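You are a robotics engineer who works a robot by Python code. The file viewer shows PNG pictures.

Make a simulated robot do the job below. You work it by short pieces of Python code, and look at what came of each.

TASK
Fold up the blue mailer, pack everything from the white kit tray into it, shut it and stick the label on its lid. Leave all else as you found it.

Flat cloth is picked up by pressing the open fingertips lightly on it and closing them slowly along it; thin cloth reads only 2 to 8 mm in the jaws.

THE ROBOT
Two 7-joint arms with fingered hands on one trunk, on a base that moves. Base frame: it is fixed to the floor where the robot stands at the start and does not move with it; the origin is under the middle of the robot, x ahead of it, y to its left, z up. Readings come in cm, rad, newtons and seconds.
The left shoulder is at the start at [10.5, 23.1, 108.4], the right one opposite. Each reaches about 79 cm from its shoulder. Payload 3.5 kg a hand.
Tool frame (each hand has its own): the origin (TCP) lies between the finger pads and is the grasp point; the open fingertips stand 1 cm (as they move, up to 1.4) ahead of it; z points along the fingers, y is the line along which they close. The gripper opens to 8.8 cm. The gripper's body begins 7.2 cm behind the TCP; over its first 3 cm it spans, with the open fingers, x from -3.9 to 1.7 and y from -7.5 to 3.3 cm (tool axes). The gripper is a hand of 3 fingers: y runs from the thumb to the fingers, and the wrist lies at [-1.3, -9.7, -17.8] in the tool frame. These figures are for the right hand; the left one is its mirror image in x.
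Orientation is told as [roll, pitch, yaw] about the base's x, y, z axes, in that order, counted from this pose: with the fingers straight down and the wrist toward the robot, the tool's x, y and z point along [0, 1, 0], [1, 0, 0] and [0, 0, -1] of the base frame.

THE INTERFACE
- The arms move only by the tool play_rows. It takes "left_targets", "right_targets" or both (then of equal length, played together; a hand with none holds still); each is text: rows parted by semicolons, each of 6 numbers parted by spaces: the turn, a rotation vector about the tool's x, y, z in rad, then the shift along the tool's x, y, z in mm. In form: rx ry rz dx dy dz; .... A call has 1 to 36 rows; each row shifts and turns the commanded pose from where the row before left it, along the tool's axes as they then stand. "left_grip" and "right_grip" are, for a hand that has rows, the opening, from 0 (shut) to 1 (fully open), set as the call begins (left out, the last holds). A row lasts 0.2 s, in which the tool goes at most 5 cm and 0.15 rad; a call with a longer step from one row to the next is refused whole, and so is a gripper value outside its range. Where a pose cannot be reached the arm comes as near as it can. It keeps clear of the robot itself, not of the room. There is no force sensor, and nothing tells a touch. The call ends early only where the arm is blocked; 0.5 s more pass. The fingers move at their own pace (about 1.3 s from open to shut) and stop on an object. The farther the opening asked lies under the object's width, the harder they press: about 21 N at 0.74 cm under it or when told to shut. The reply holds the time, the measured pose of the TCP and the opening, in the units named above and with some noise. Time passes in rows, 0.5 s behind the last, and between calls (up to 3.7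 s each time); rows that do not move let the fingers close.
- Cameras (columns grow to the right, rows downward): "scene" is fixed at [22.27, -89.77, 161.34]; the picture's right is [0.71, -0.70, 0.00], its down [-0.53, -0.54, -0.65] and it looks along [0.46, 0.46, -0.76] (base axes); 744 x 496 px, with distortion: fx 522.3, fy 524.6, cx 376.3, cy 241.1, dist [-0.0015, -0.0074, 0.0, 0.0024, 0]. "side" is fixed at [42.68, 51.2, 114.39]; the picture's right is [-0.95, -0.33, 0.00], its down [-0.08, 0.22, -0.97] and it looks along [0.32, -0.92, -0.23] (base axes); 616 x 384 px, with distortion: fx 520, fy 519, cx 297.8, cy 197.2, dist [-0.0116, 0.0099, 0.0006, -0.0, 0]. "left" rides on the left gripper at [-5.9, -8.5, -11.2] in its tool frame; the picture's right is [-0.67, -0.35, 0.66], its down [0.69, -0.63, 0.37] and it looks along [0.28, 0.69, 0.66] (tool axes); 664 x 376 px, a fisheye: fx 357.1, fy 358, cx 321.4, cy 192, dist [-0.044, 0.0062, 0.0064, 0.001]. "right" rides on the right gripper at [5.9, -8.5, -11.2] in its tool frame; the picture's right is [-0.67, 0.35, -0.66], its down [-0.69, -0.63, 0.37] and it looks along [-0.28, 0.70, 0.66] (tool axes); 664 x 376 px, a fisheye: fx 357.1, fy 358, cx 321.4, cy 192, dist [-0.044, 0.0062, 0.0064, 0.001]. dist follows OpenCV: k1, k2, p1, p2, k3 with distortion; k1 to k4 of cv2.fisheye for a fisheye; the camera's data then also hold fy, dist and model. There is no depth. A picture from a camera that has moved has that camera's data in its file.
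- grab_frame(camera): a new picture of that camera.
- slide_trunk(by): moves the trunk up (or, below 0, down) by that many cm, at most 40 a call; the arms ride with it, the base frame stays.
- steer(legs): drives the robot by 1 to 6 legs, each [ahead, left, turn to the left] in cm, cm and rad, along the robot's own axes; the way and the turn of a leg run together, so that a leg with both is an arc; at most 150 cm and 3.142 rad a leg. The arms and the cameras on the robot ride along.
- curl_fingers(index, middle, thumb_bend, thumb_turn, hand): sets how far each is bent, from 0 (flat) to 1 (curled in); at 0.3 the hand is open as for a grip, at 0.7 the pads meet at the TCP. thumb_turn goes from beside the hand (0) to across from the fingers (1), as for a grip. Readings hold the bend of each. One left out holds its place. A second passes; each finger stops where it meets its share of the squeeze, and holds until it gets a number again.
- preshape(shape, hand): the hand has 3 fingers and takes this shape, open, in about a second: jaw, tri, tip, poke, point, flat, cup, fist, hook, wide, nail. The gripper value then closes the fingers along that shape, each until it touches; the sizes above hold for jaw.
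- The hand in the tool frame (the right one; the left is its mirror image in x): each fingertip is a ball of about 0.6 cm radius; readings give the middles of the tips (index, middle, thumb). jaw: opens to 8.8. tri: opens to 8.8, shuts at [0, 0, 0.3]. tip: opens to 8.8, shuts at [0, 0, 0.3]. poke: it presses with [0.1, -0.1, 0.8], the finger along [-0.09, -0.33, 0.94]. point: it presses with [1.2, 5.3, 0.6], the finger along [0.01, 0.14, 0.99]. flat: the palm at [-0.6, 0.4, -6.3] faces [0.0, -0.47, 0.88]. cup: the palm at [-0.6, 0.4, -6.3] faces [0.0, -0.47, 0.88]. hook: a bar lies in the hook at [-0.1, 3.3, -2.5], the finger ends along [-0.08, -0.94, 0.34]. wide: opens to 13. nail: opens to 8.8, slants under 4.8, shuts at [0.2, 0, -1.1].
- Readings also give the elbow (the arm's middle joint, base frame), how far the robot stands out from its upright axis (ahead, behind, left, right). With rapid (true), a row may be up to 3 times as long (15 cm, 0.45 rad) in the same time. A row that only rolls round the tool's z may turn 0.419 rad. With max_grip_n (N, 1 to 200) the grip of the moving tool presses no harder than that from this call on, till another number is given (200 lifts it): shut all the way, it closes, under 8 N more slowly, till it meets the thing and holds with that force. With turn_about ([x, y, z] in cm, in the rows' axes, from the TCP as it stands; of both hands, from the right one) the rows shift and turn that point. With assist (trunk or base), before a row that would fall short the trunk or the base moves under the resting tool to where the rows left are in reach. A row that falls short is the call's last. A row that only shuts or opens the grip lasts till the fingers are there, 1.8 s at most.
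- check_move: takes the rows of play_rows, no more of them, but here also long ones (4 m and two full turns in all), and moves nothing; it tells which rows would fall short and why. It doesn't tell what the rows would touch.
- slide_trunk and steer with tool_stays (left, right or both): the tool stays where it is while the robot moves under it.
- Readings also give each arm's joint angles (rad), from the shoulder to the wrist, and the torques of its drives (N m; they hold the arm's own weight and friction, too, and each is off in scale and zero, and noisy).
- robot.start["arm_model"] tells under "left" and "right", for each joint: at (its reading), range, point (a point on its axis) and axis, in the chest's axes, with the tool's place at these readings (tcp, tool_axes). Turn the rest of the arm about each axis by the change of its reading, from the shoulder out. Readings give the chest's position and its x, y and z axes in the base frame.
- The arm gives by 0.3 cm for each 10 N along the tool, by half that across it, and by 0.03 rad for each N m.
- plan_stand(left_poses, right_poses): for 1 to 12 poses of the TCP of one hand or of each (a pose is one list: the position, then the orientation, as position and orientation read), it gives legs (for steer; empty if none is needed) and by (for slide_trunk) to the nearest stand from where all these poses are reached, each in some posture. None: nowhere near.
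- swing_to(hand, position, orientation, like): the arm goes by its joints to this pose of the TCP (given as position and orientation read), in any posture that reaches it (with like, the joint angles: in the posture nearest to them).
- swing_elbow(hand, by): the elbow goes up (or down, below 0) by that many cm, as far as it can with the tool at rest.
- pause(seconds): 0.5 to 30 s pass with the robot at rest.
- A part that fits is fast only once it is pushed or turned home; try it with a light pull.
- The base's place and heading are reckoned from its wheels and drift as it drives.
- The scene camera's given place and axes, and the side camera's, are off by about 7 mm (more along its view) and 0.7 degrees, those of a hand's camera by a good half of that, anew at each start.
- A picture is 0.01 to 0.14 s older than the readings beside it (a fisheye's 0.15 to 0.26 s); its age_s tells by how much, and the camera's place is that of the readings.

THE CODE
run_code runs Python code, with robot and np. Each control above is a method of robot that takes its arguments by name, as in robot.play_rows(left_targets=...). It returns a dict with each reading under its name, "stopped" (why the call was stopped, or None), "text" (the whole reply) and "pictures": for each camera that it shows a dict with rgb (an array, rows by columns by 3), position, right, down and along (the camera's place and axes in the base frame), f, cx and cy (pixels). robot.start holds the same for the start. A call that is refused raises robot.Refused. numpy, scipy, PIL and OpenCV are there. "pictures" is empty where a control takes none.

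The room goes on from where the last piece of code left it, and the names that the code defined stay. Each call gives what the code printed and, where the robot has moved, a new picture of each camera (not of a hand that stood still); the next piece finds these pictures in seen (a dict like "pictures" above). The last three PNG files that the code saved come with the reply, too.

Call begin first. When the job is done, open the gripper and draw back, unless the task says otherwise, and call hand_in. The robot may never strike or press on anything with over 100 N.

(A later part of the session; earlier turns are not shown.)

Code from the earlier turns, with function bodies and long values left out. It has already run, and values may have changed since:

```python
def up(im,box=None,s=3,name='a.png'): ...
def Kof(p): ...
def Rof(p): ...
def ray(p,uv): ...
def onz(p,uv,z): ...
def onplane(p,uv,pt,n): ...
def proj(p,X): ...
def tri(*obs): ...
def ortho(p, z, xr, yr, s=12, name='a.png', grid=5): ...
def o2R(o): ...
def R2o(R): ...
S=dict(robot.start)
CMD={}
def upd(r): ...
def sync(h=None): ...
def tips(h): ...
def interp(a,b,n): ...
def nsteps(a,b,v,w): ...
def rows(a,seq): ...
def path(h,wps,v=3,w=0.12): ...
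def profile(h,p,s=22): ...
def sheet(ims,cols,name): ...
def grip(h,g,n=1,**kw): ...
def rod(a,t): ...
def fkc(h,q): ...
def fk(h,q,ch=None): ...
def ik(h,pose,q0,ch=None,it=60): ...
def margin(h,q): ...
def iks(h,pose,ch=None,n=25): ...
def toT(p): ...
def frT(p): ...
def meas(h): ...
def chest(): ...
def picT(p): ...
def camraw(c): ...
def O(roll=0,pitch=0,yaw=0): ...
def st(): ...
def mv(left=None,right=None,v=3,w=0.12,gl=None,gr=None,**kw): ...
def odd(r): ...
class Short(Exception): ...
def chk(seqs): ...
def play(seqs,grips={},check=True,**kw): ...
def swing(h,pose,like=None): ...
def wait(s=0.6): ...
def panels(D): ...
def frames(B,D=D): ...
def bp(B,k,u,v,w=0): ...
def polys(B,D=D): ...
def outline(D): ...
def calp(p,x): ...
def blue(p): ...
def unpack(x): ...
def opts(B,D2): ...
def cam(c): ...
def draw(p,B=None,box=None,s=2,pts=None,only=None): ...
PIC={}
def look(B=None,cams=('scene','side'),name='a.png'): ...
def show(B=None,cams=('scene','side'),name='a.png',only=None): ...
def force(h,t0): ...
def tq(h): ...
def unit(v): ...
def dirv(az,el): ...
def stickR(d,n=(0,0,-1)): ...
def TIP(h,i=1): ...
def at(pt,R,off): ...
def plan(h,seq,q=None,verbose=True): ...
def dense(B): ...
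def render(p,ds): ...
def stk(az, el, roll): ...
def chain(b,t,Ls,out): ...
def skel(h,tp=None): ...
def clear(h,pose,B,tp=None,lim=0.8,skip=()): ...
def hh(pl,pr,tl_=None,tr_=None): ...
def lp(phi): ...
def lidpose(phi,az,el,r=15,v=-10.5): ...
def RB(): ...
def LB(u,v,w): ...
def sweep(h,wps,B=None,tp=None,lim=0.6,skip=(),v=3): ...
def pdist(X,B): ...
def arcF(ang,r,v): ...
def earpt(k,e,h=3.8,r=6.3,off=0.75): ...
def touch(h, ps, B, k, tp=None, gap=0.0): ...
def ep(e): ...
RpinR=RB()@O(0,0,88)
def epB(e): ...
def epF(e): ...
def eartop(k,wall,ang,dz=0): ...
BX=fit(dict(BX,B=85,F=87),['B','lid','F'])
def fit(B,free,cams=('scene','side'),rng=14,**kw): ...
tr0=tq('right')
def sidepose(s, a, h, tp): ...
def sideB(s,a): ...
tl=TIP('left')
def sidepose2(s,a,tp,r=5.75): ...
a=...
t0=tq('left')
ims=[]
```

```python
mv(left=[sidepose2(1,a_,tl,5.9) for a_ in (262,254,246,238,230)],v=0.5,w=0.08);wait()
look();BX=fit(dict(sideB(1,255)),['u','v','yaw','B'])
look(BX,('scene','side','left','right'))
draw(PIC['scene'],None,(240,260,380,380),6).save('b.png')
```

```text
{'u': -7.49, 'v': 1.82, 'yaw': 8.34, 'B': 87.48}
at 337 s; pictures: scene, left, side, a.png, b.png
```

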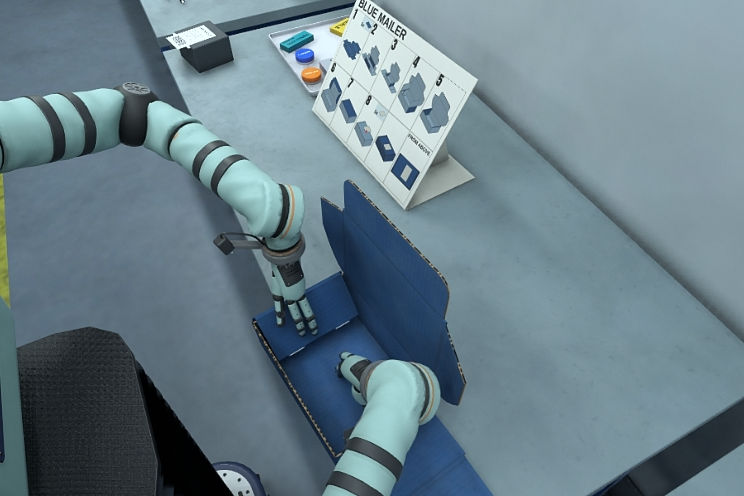

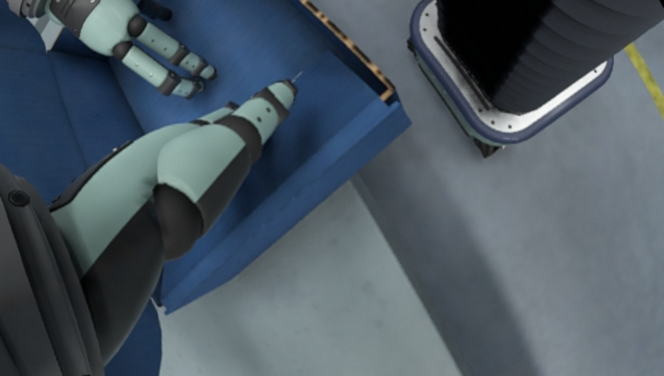

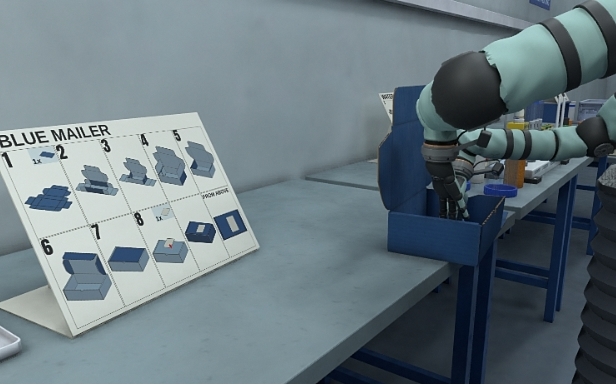

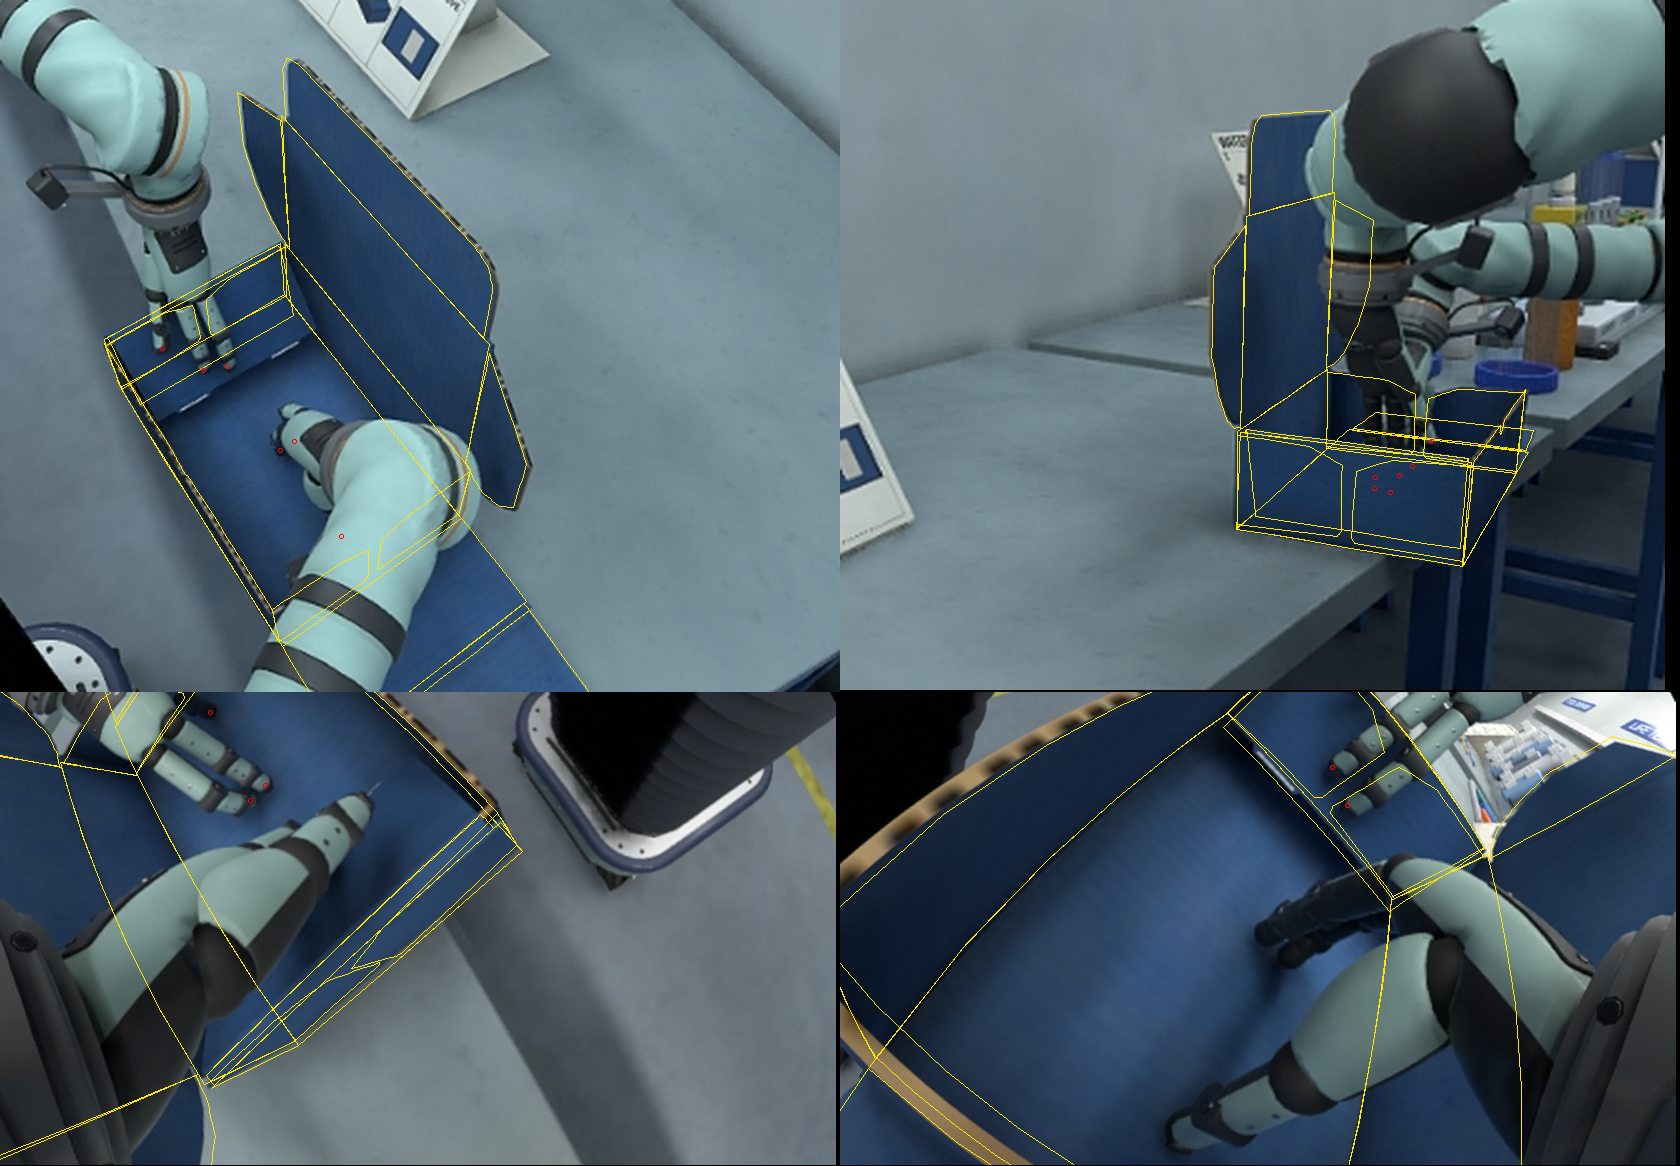

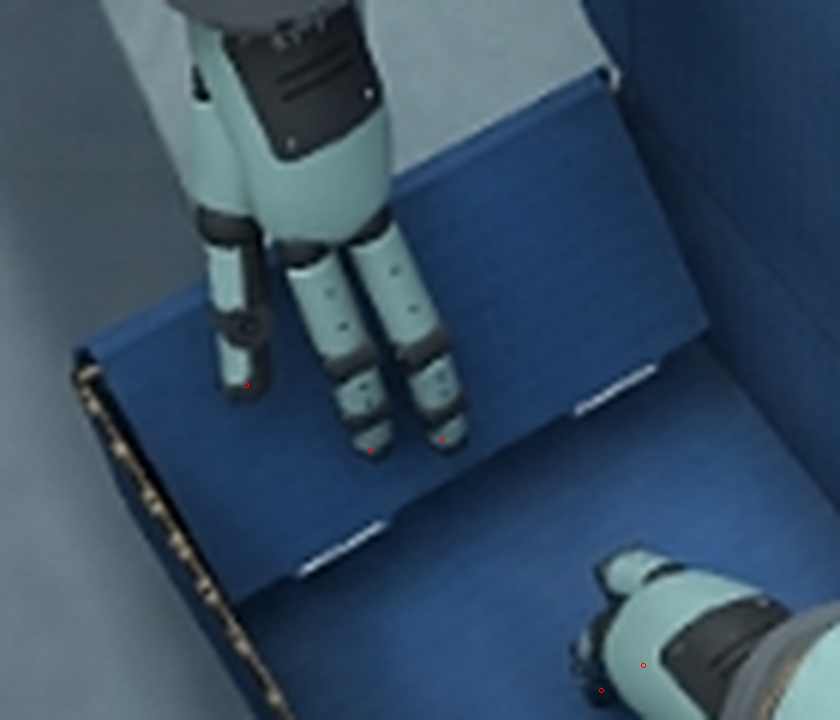

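```python
mv(left=[sidepose2(1,a_,tl,5.9) for a_ in (220,210)]+[sidepose(1,a_,'left',tl) for a_ in(195,180,165,150)],v=0.8,w=0.08)
mv(left=(CMD['left'][0]+[0,3,5],CMD['left'][1]),v=1.5)
mv(left=(LB(-0.5,14,19),RB()@O(0,-15,-88)))
upd(robot.preshape(shape='jaw',hand='left'));wait()
BX.update(sL=80,tL=58,iL=58)
look(BX,('scene','side','left','right'))
```

```text
at 345 s; pictures: scene, right, left, side, a.png
```

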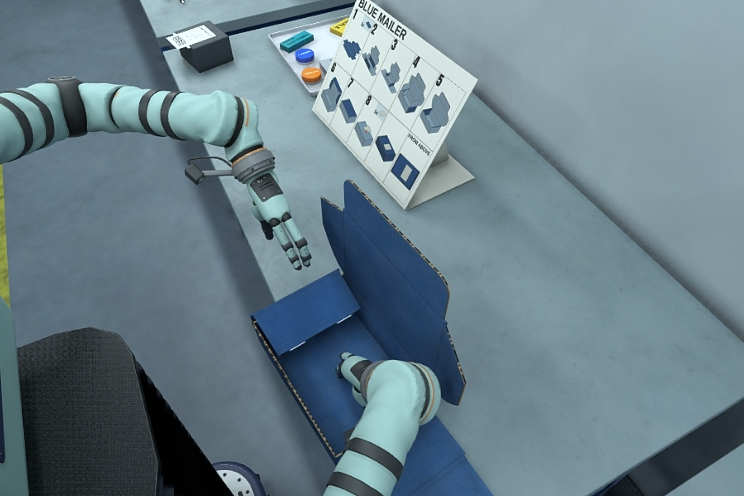

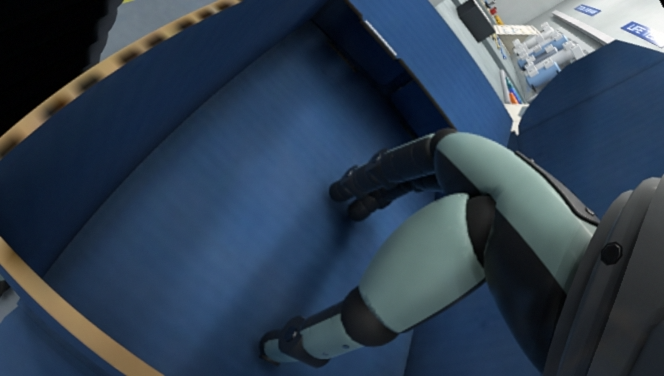

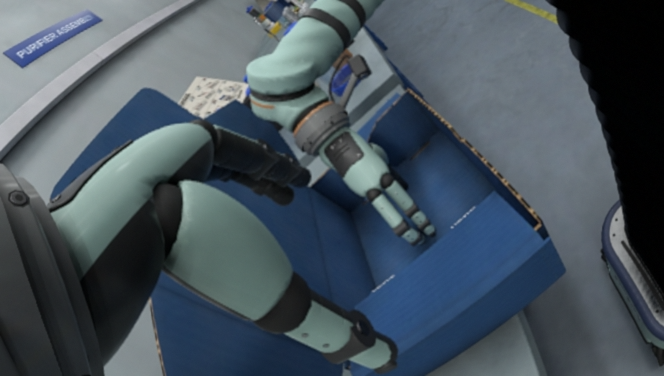

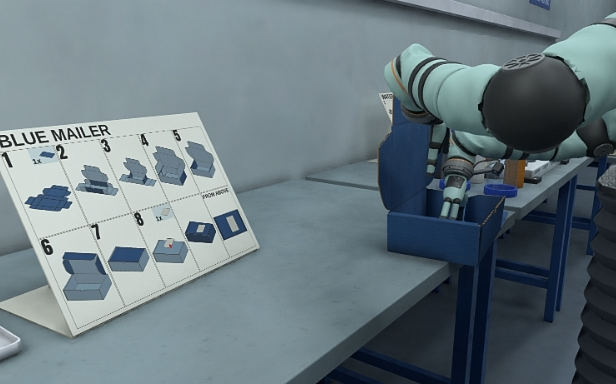

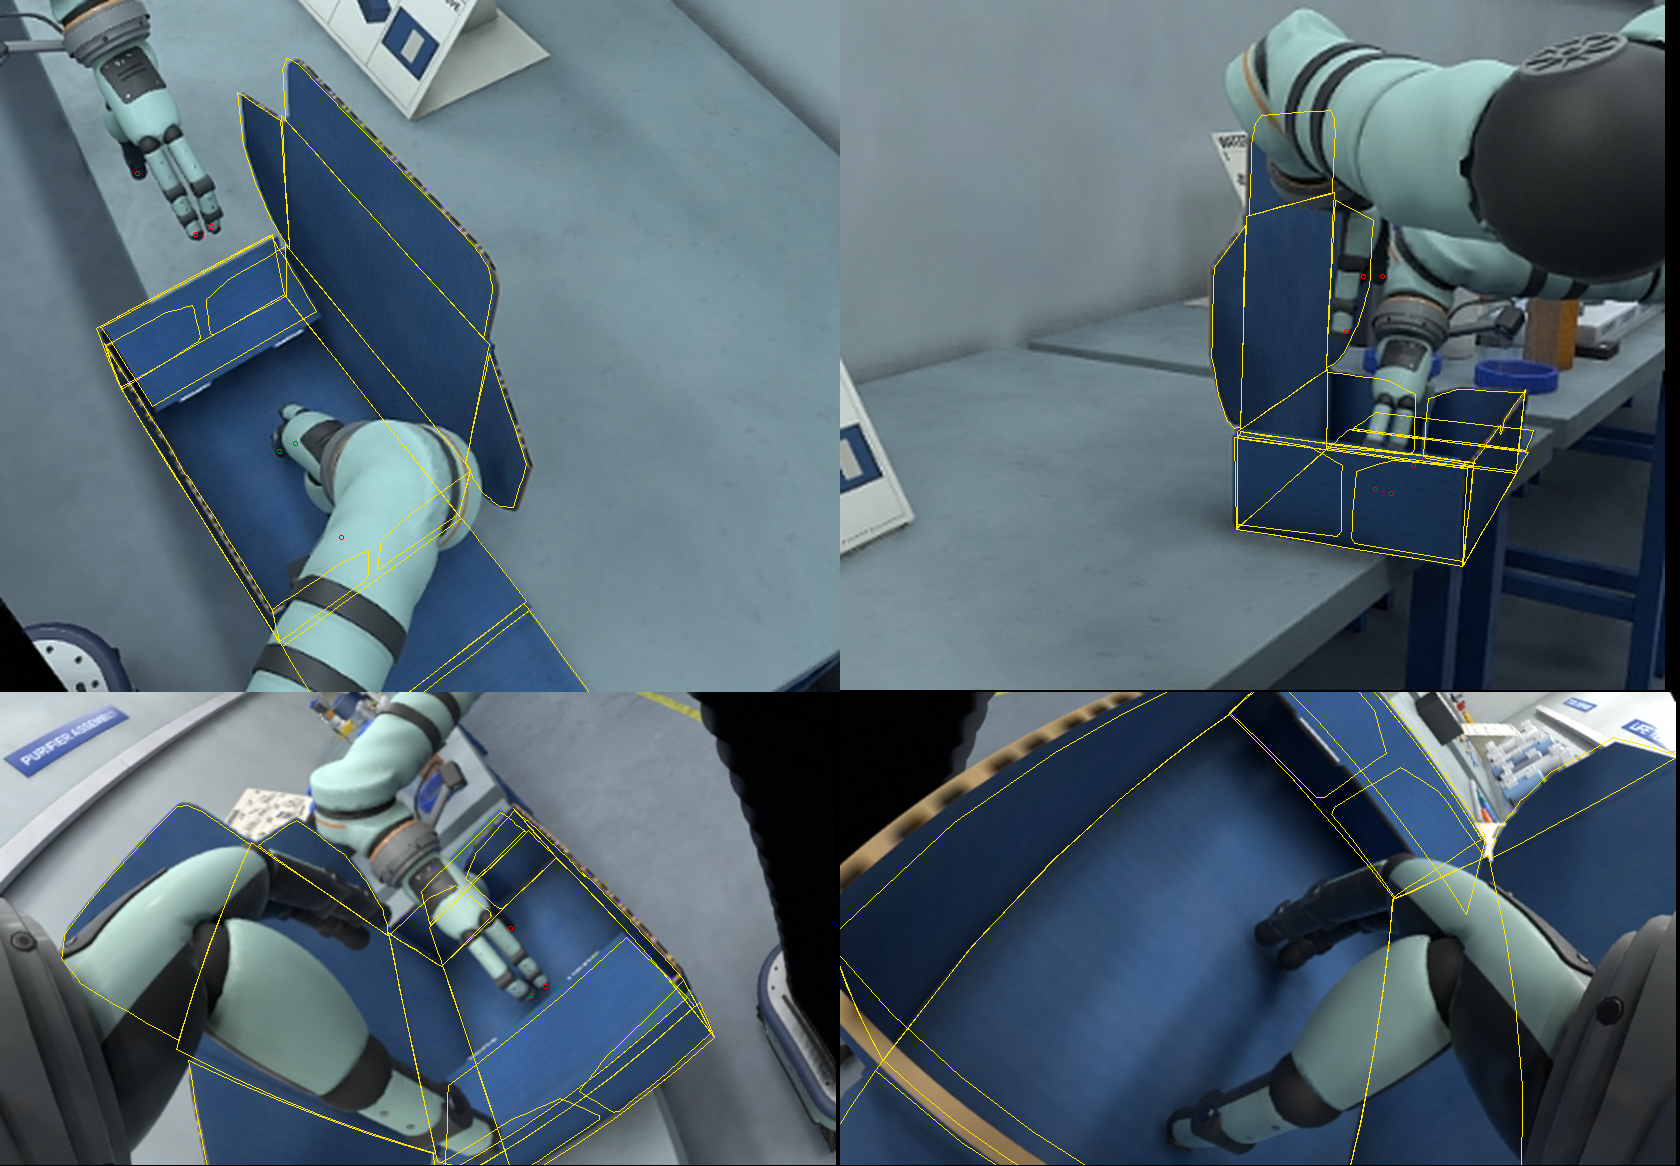

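```python
def pinchseq(h,s,B0,u0=-0.3):
    R=RB()@O(0,0,-s*90)
    mv(**{h:[(LB(u0,s*11.2,13),R),(LB(u0,s*11.2,9),R)]},v=2,**{'g'+h[0]:0.64})
    mv(**{h:[(LB(u0,s*11.2,6.6),R),(LB(u0,s*10.6,5.6),R)]},v=0.7)
    for g,z in[(0.56,4.5),(0.48,3.7),(0.38,3.0),(0.28,2.6)]:
        half=(8.8*g+1.2)/2
        play({h:path(h,[(LB(u0,s*(13.85-half),z),R)],v=0.45)},{h:g});print(g,S[h+'_gripper_width'],(tips(h)-LB(0,0,0))@RB()@[0,1,0])
    return R
print(clear('left',(LB(-.3,12.7,2.5),RB()@O(0,0,-90)),sideB(1,270),tp=[[-.5,1.1,.3],[.9,1.1,.3],[0,-1.1,.1]]))
Rj=pinchseq('left',1,BX)
a=draw(cam('scene'),None,(240,260,380,380),5)
play({'left':path('left',[(LB(-0.3,12.65,2.5),Rj)],v=0.25)},{'left':0.0});wait(1.5)
print(S['left_gripper_width'],(tips('left')-LB(0,0,0))@RB())
sheet([a,draw(cam('scene'),None,(240,260,380,380),5)],2,'b.png')
```

```text
thumbtip-sL 0.0, middletip-iL 0.1, indextip-iL 0.1, thumbtip-eFL 0.1, thumb-sL 0.3, middletip-eBL 0.3, thumb-eFL 0.4
0.56 4.92 [ 7.99  7.83 13.84]
0.48 3.97 [ 8.65  8.6  13.73]
0.38 3.35 [ 9.51  9.53 14.3 ]
0.28 2.64 [ 9.91  9.84 13.18]
2.39 [[-0.44 10.46  2.46]
 [ 0.88 10.38  2.47]
 [-0.14 13.46  2.71]]
at 356 s; pictures: scene, left, side, b.png
```

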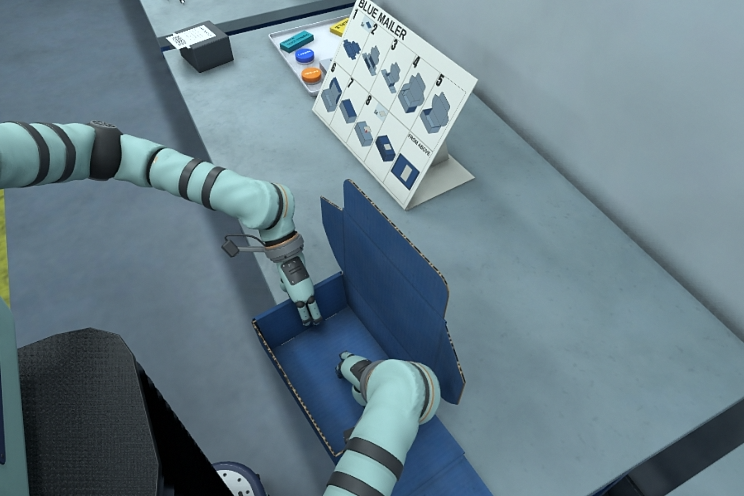

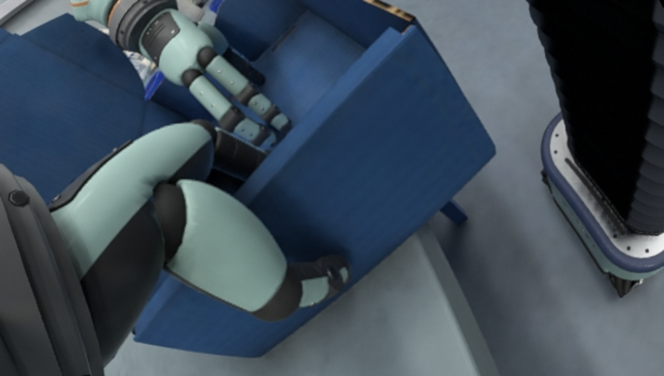

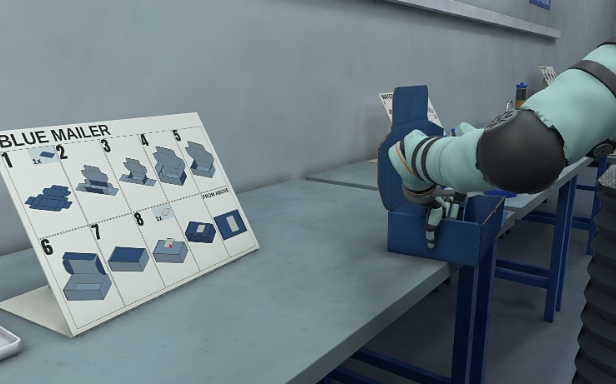

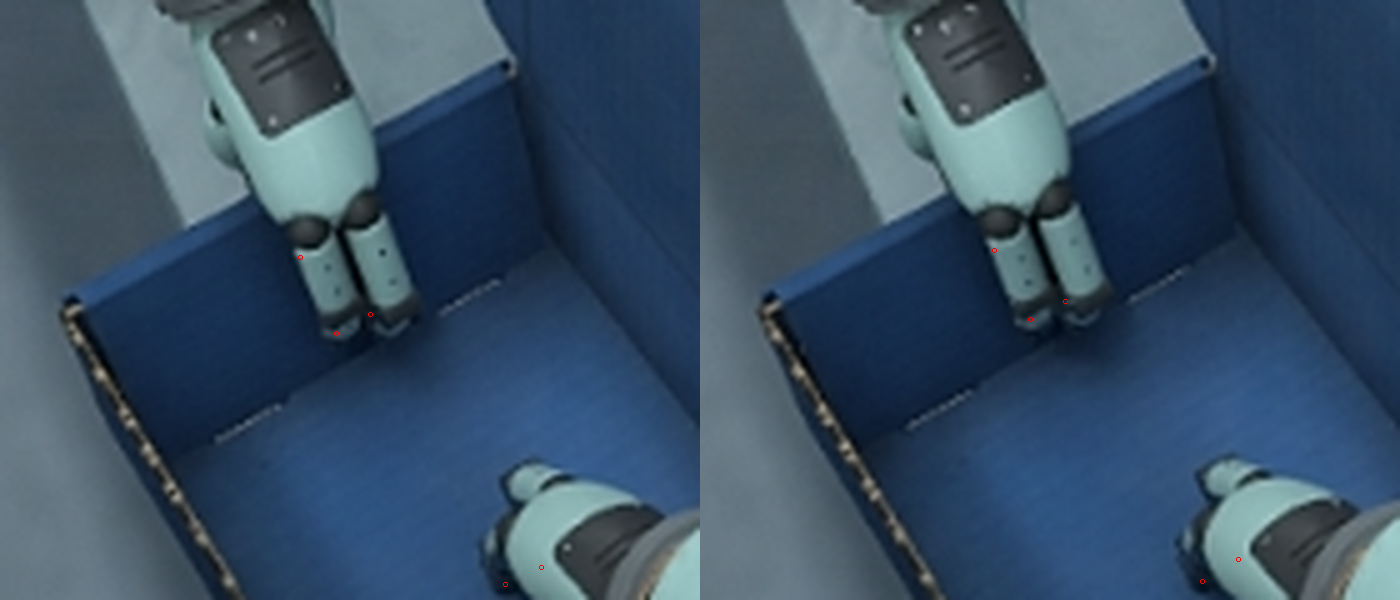

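```python
wait(2);print(S['left_gripper_width'],S['left_bend'],(tips('left')-LB(0,0,0))@RB())
pr=cam('right');pl=cam('left');ps=cam('scene')
a=draw(pr,None,(260,0,560,190),4);b=draw(pl,None,(300,0,520,190),4)
sheet([a,b],1,'a.png')
for uv in[(240+208/5,260+430/5),(240+270/5,260+398/5),(240+430/5,260+302/5),(240+488/5,260+270/5)]: print((onz(ps,np.array(uv)-.5,80.35)-LB(0,0,0))@RB())
```

```text
2.33 [0.6, 0.59, 0.62, 1.0] [[-0.52 10.84  2.33]
 [ 0.84 10.63  2.47]
 [-0.14 13.45  2.61]]
[-5.6  10.42  0.15]
[-3.24 10.29  0.15]
[ 3.35 10.41  0.15]
[ 5.77 10.35  0.15]
at 359 s; pictures: scene, side, a.png
```

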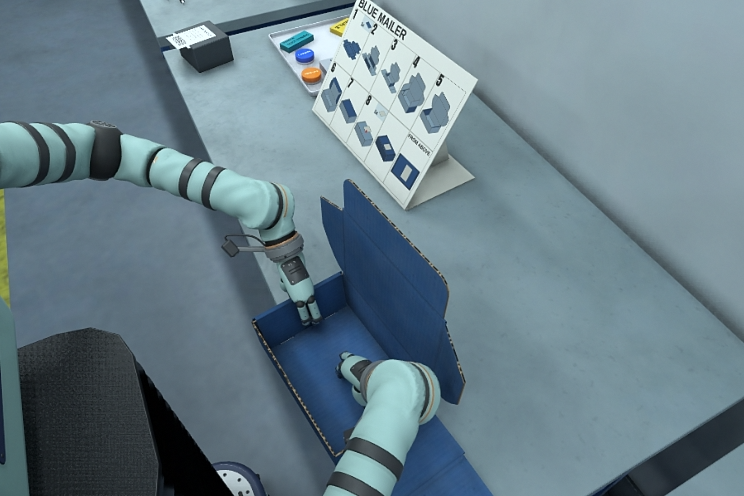

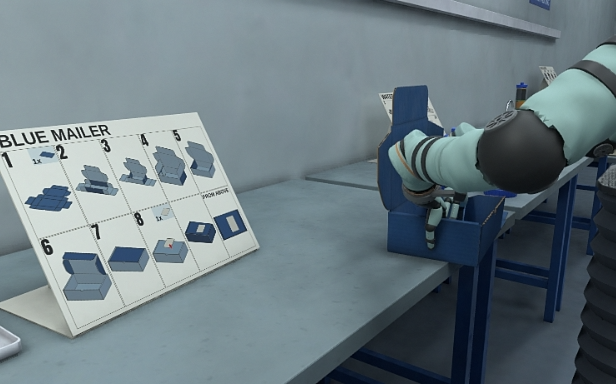

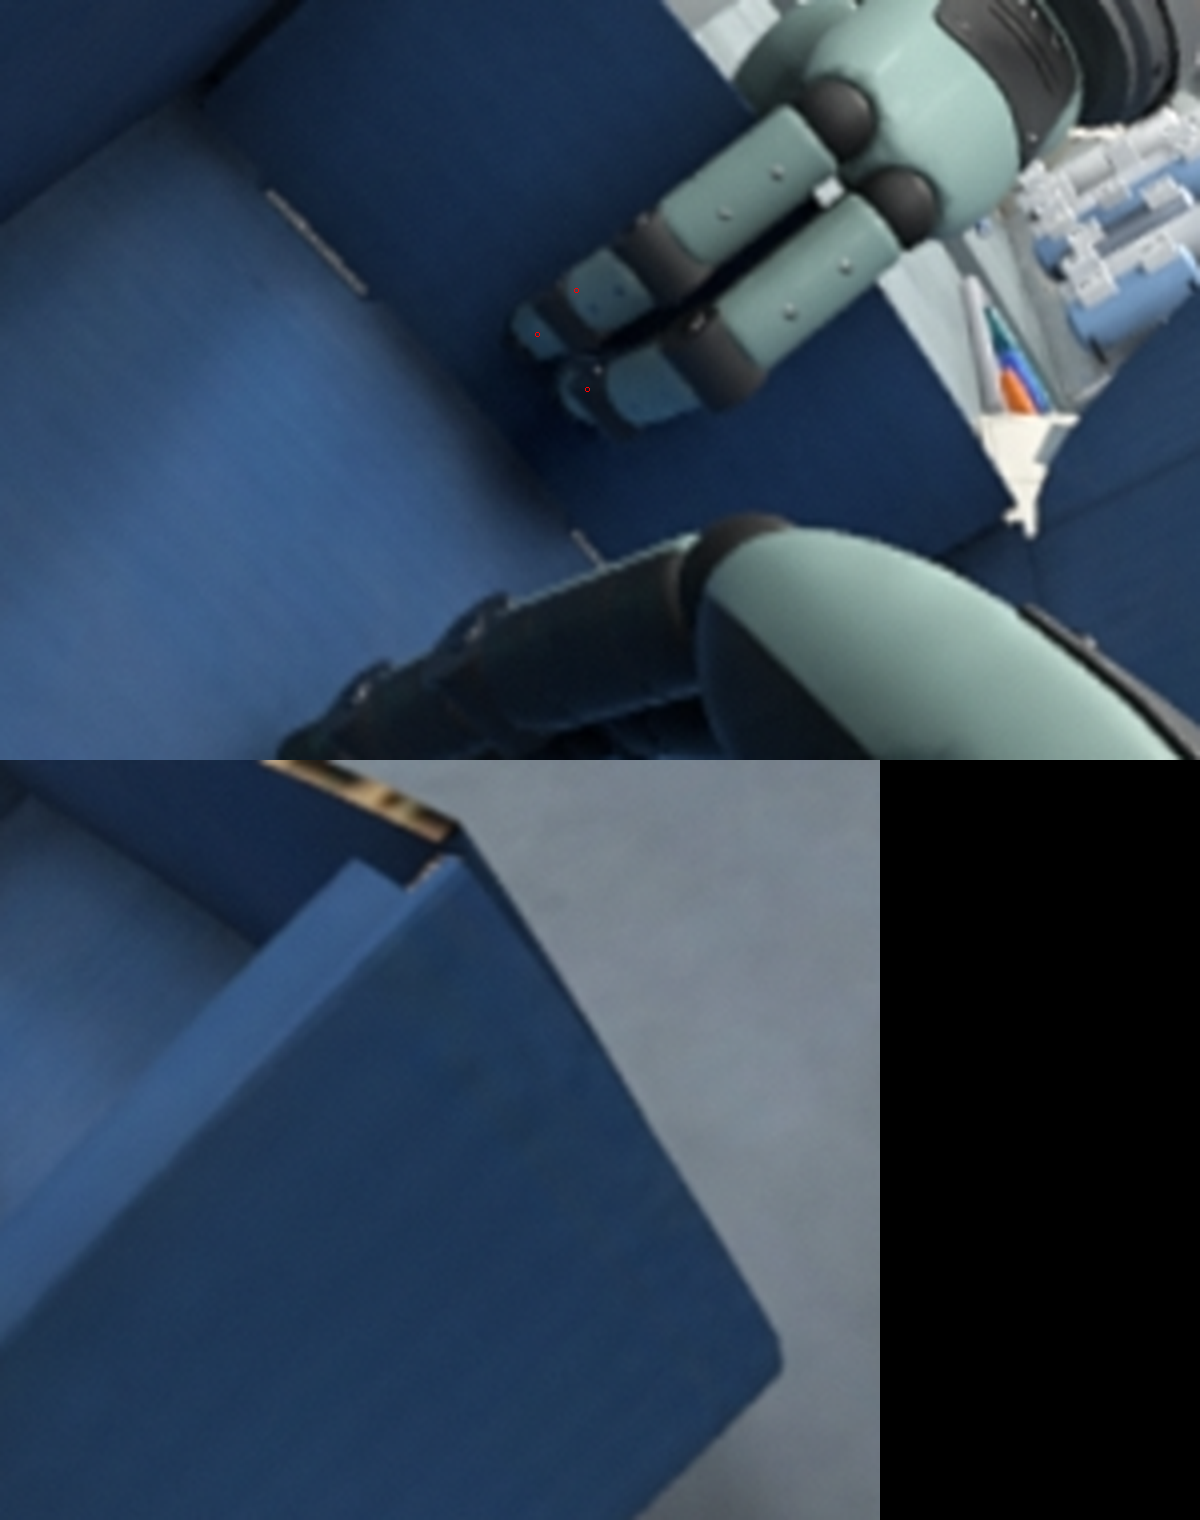

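```python
t0=tq('left')
for pt in(-5,-10,-15):
    mv(left=(LB(-0.3,12.5,2.5),RB()@O(0,pt,-90)),w=0.04);wait(1)
    print(pt,S['left_gripper_width'],S['left_bend'],((tips('left')-LB(0,0,0))@RB())[:,1:].ravel(),force('left',t0))
pr=cam('right');draw(pr,None,(260,0,560,190),4).save('a.png')
```

```text
-5 2.2 [0.61, 0.61, 0.62, 1.0] [10.89  2.45 10.91  2.51 13.33  2.52] [-0.29  3.08 -3.04]
-10 1.33 [0.68, 0.68, 0.65, 1.0] [11.82  2.4  11.64  2.52 13.42  2.29] [ 1.82  8.8  -2.16]
-15 1.27 [0.68, 0.67, 0.65, 1.0] [11.75  2.57 11.64  2.6  13.39  2.38] [ 2.43  9.74 -2.75]
at 365 s; pictures: scene, left, side, a.png
```

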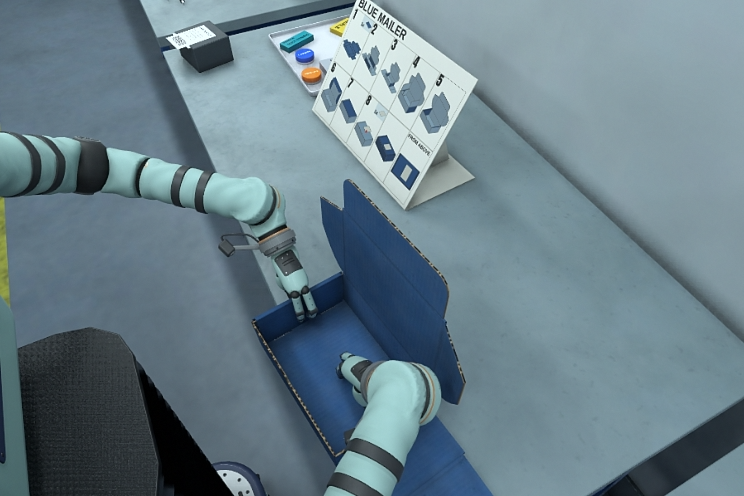

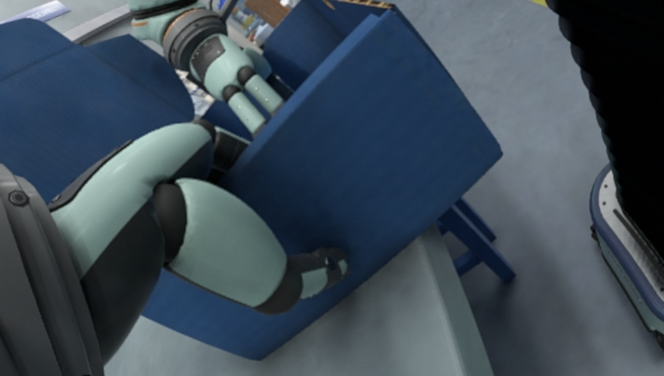

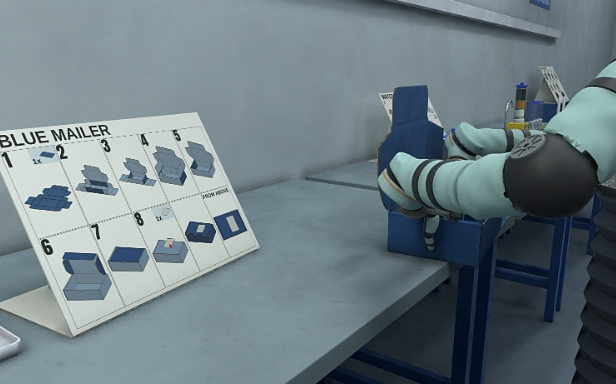

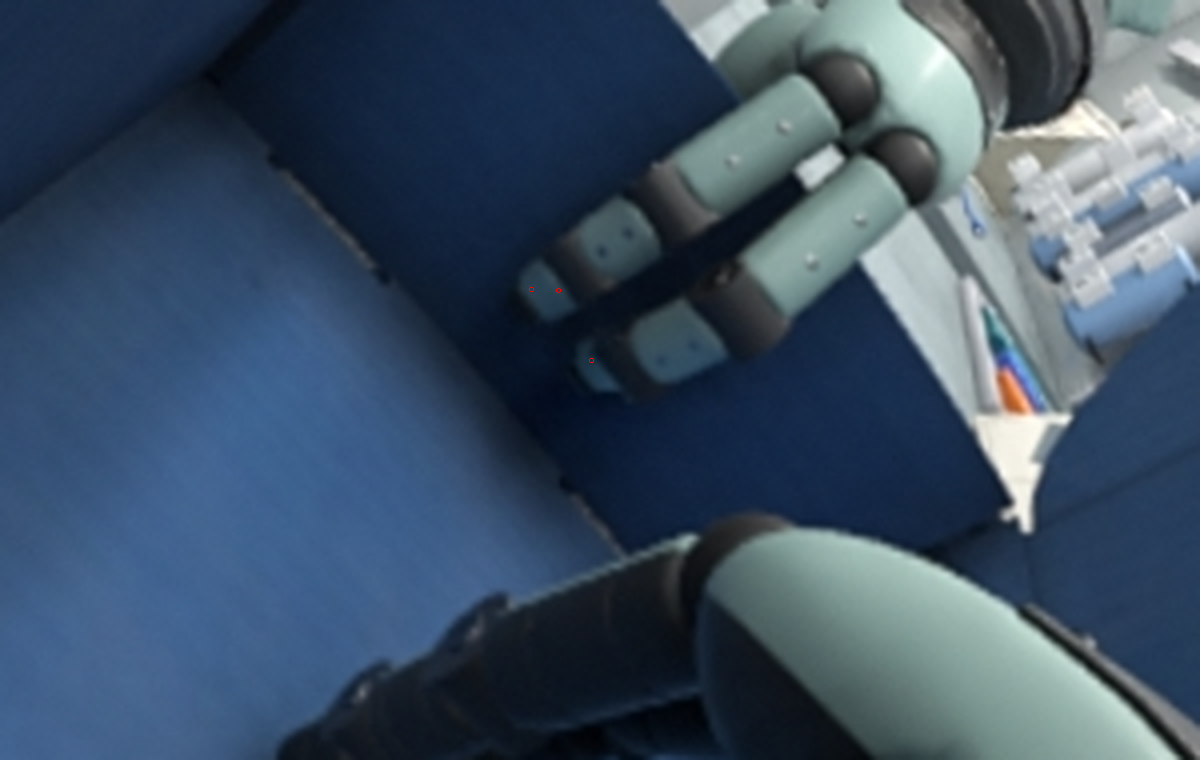

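```python
mv(left=(LB(-0.3,12.5,2.45),RB()@O(0,3,-90)),w=0.05);wait(0.6);print(S['left_gripper_width'])
a=draw(cam('right'),None,(260,0,560,190),3)
play({'left':path('left',[(LB(-0.3,11.6,2.6),RB()@O(0,0,-90))],v=0.2)},{'left':0.4});wait(1.5)
b=draw(cam('right'),None,(260,0,560,190),3);sheet([a,b],2,'a.png')
```

```text
0.99
at 371 s; pictures: scene, left, side, a.png
```

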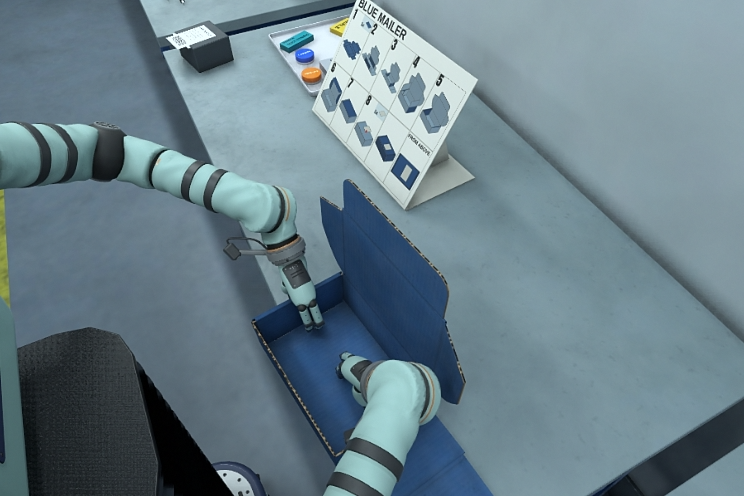

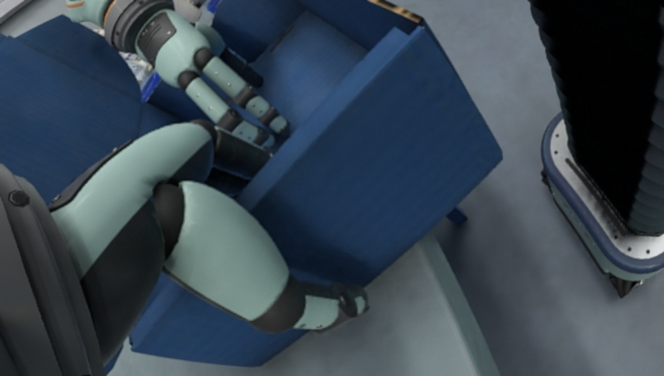

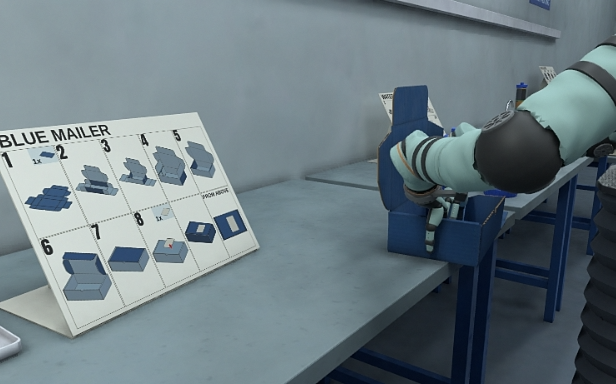

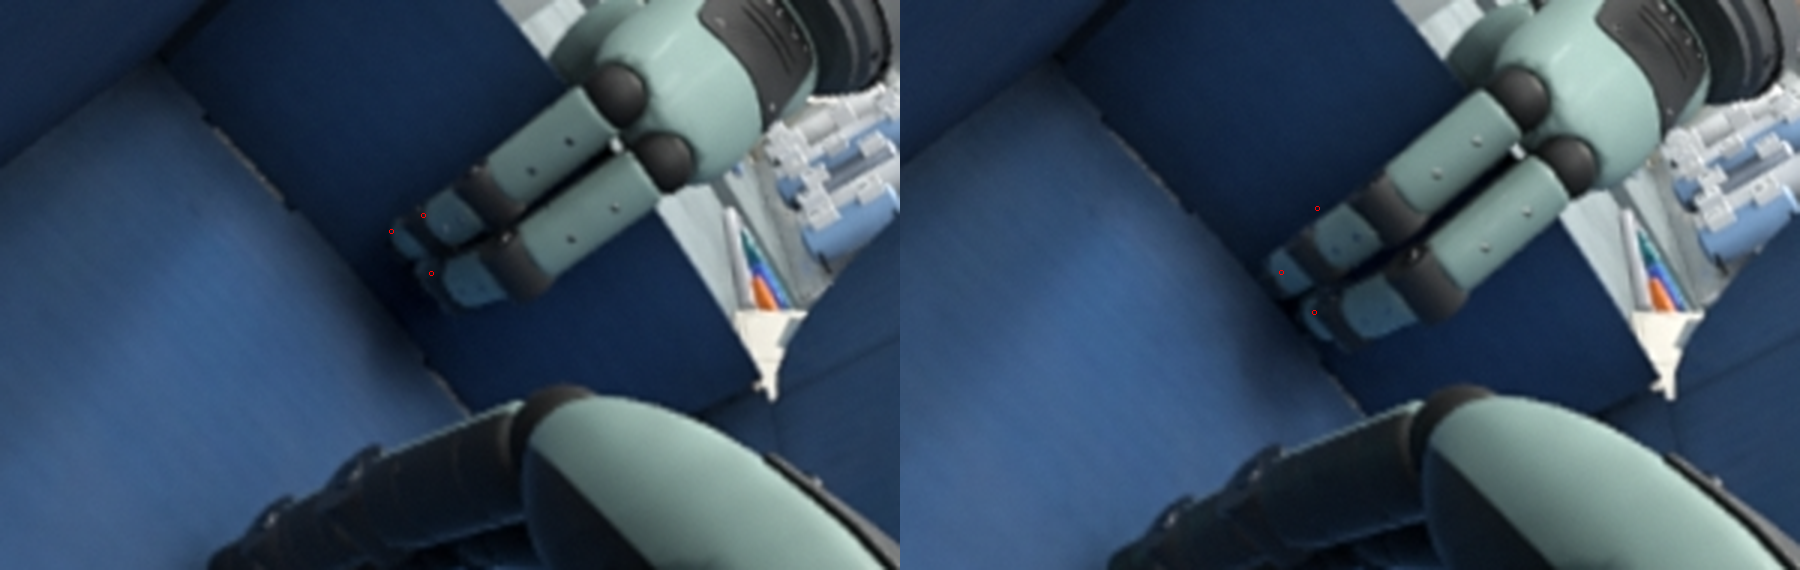

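```python
BX.update(sL=90,tL=90,iL=90,eFL=90)
Rj=RB()@O(0,0,-90)
mv(left=(LB(-0.3,12.55,3.5),Rj),right=[(LB(0.3,-4.3,2.5),RpinR),(LB(-5.6,-5.5,2.5),RpinR)],v=1)
grip('left',0.0);print(S['left_gripper_width'],clear('right',CMD['right'],BX,lim=1.5))
B0=dict(BX);B1=dict(BX,u=-7.0,v=1.8,yaw=-2.0)
def inB(B,u,v,w,R): return (bp(B,'base',u,v,w),frames(B)['base'][0]@R)
sl=[];sr=[]
for f in np.linspace(0,1,9):
    Bf={**B0,**{k:B0[k]*(1-f)+B1[k]*f for k in('u','v','yaw')}}
    sl.append(inB(Bf,-0.3,12.55,3.5,O(0,0,-90)));sr.append(inB(Bf,-6.4,-5.5,2.5,O(0,0,88)))
play({'left':sl,'right':sr});wait()
look();BX=fit(B1,['u','v','yaw','B','wR']);show(BX)
```

```text
0.64 thumb-F 1.2, index-F 1.3, indextip-base 1.3, thumbtip-base 1.4, middletip-base 1.5
{'u': -6.56, 'v': 2.12, 'yaw': 1.0, 'B': 87.48, 'wR': 19.24}
at 378 s; pictures: scene, right, left, side, a.png
```

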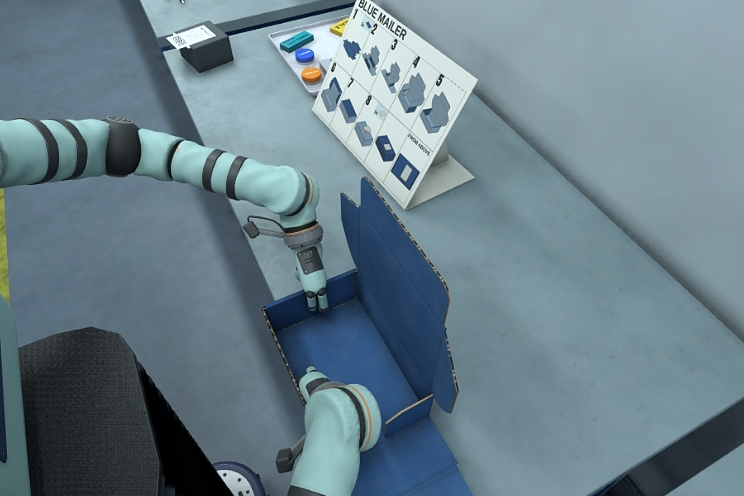

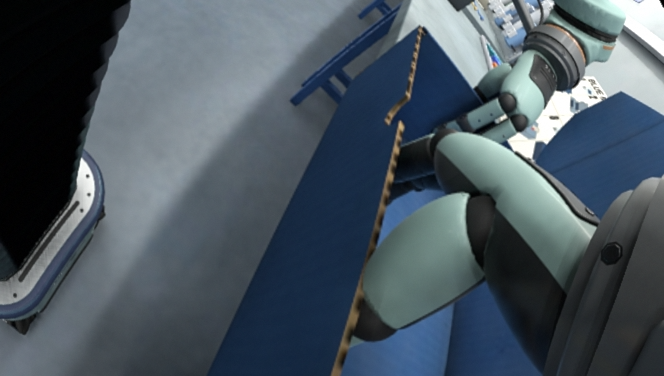

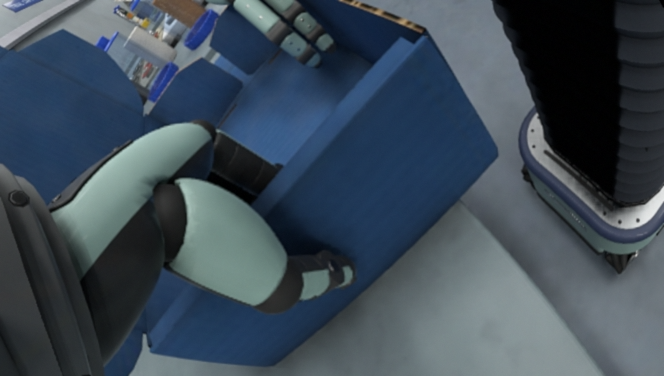

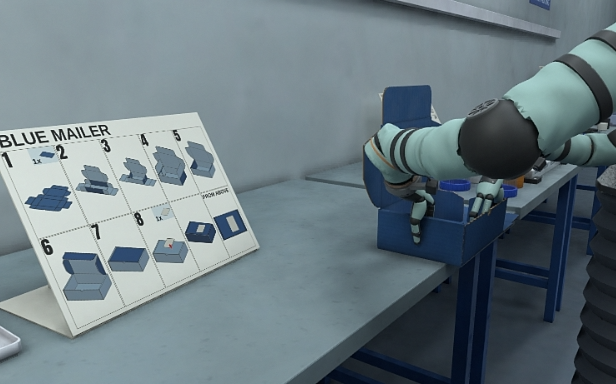

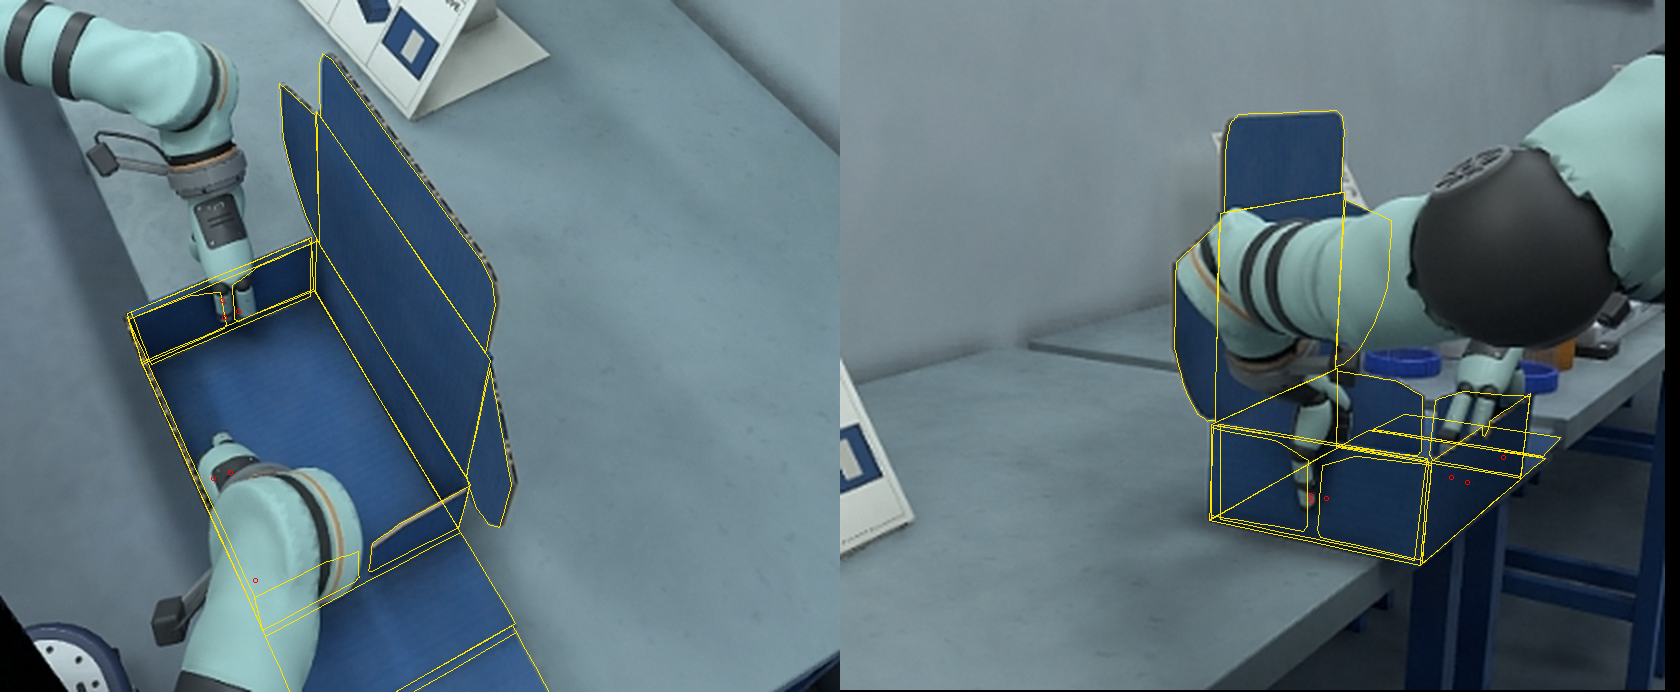

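```python
mv(right=(CMD['right'][0]+[-1.2,0,0],None),left=(CMD['left'][0],O(0,0,-93)),v=0.4)
mv(right=[(CMD['right'][0]+[2,0,0],None),(CMD['right'][0]+[2,0,12],None),((-12,-20,98),O(0,0,55))],v=2)
grip('left',0.4)
mv(left=(CMD['left'][0]+[0,0,9],None),v=1.5)
upd(robot.preshape(shape='flat',hand='right'))
look();BX=fit(dict(BX,yaw=-1.5,u=-7.2),['u','v','yaw','B','wR'])
Rpin=RB()@O(0,0,-88)
mv(left=[(LB(0.8,4.3,13),Rpin)],gl=0.85,v=2);mv(left=(LB(0.8,4.3,2),Rpin),v=2);wait();t0=tq('left')
mv(left=(LB(0.8,4.3,0.25),Rpin),v=0.6);print(force('left',t0))
look(BX,('scene','side','left','right'))
```

```text
{'u': -7.01, 'v': 2.06, 'yaw': -1.38, 'B': 87.48, 'wR': 19.24}
[ 1.98  0.37 15.58]
at 393 s; pictures: scene, right, left, side, a.png
```

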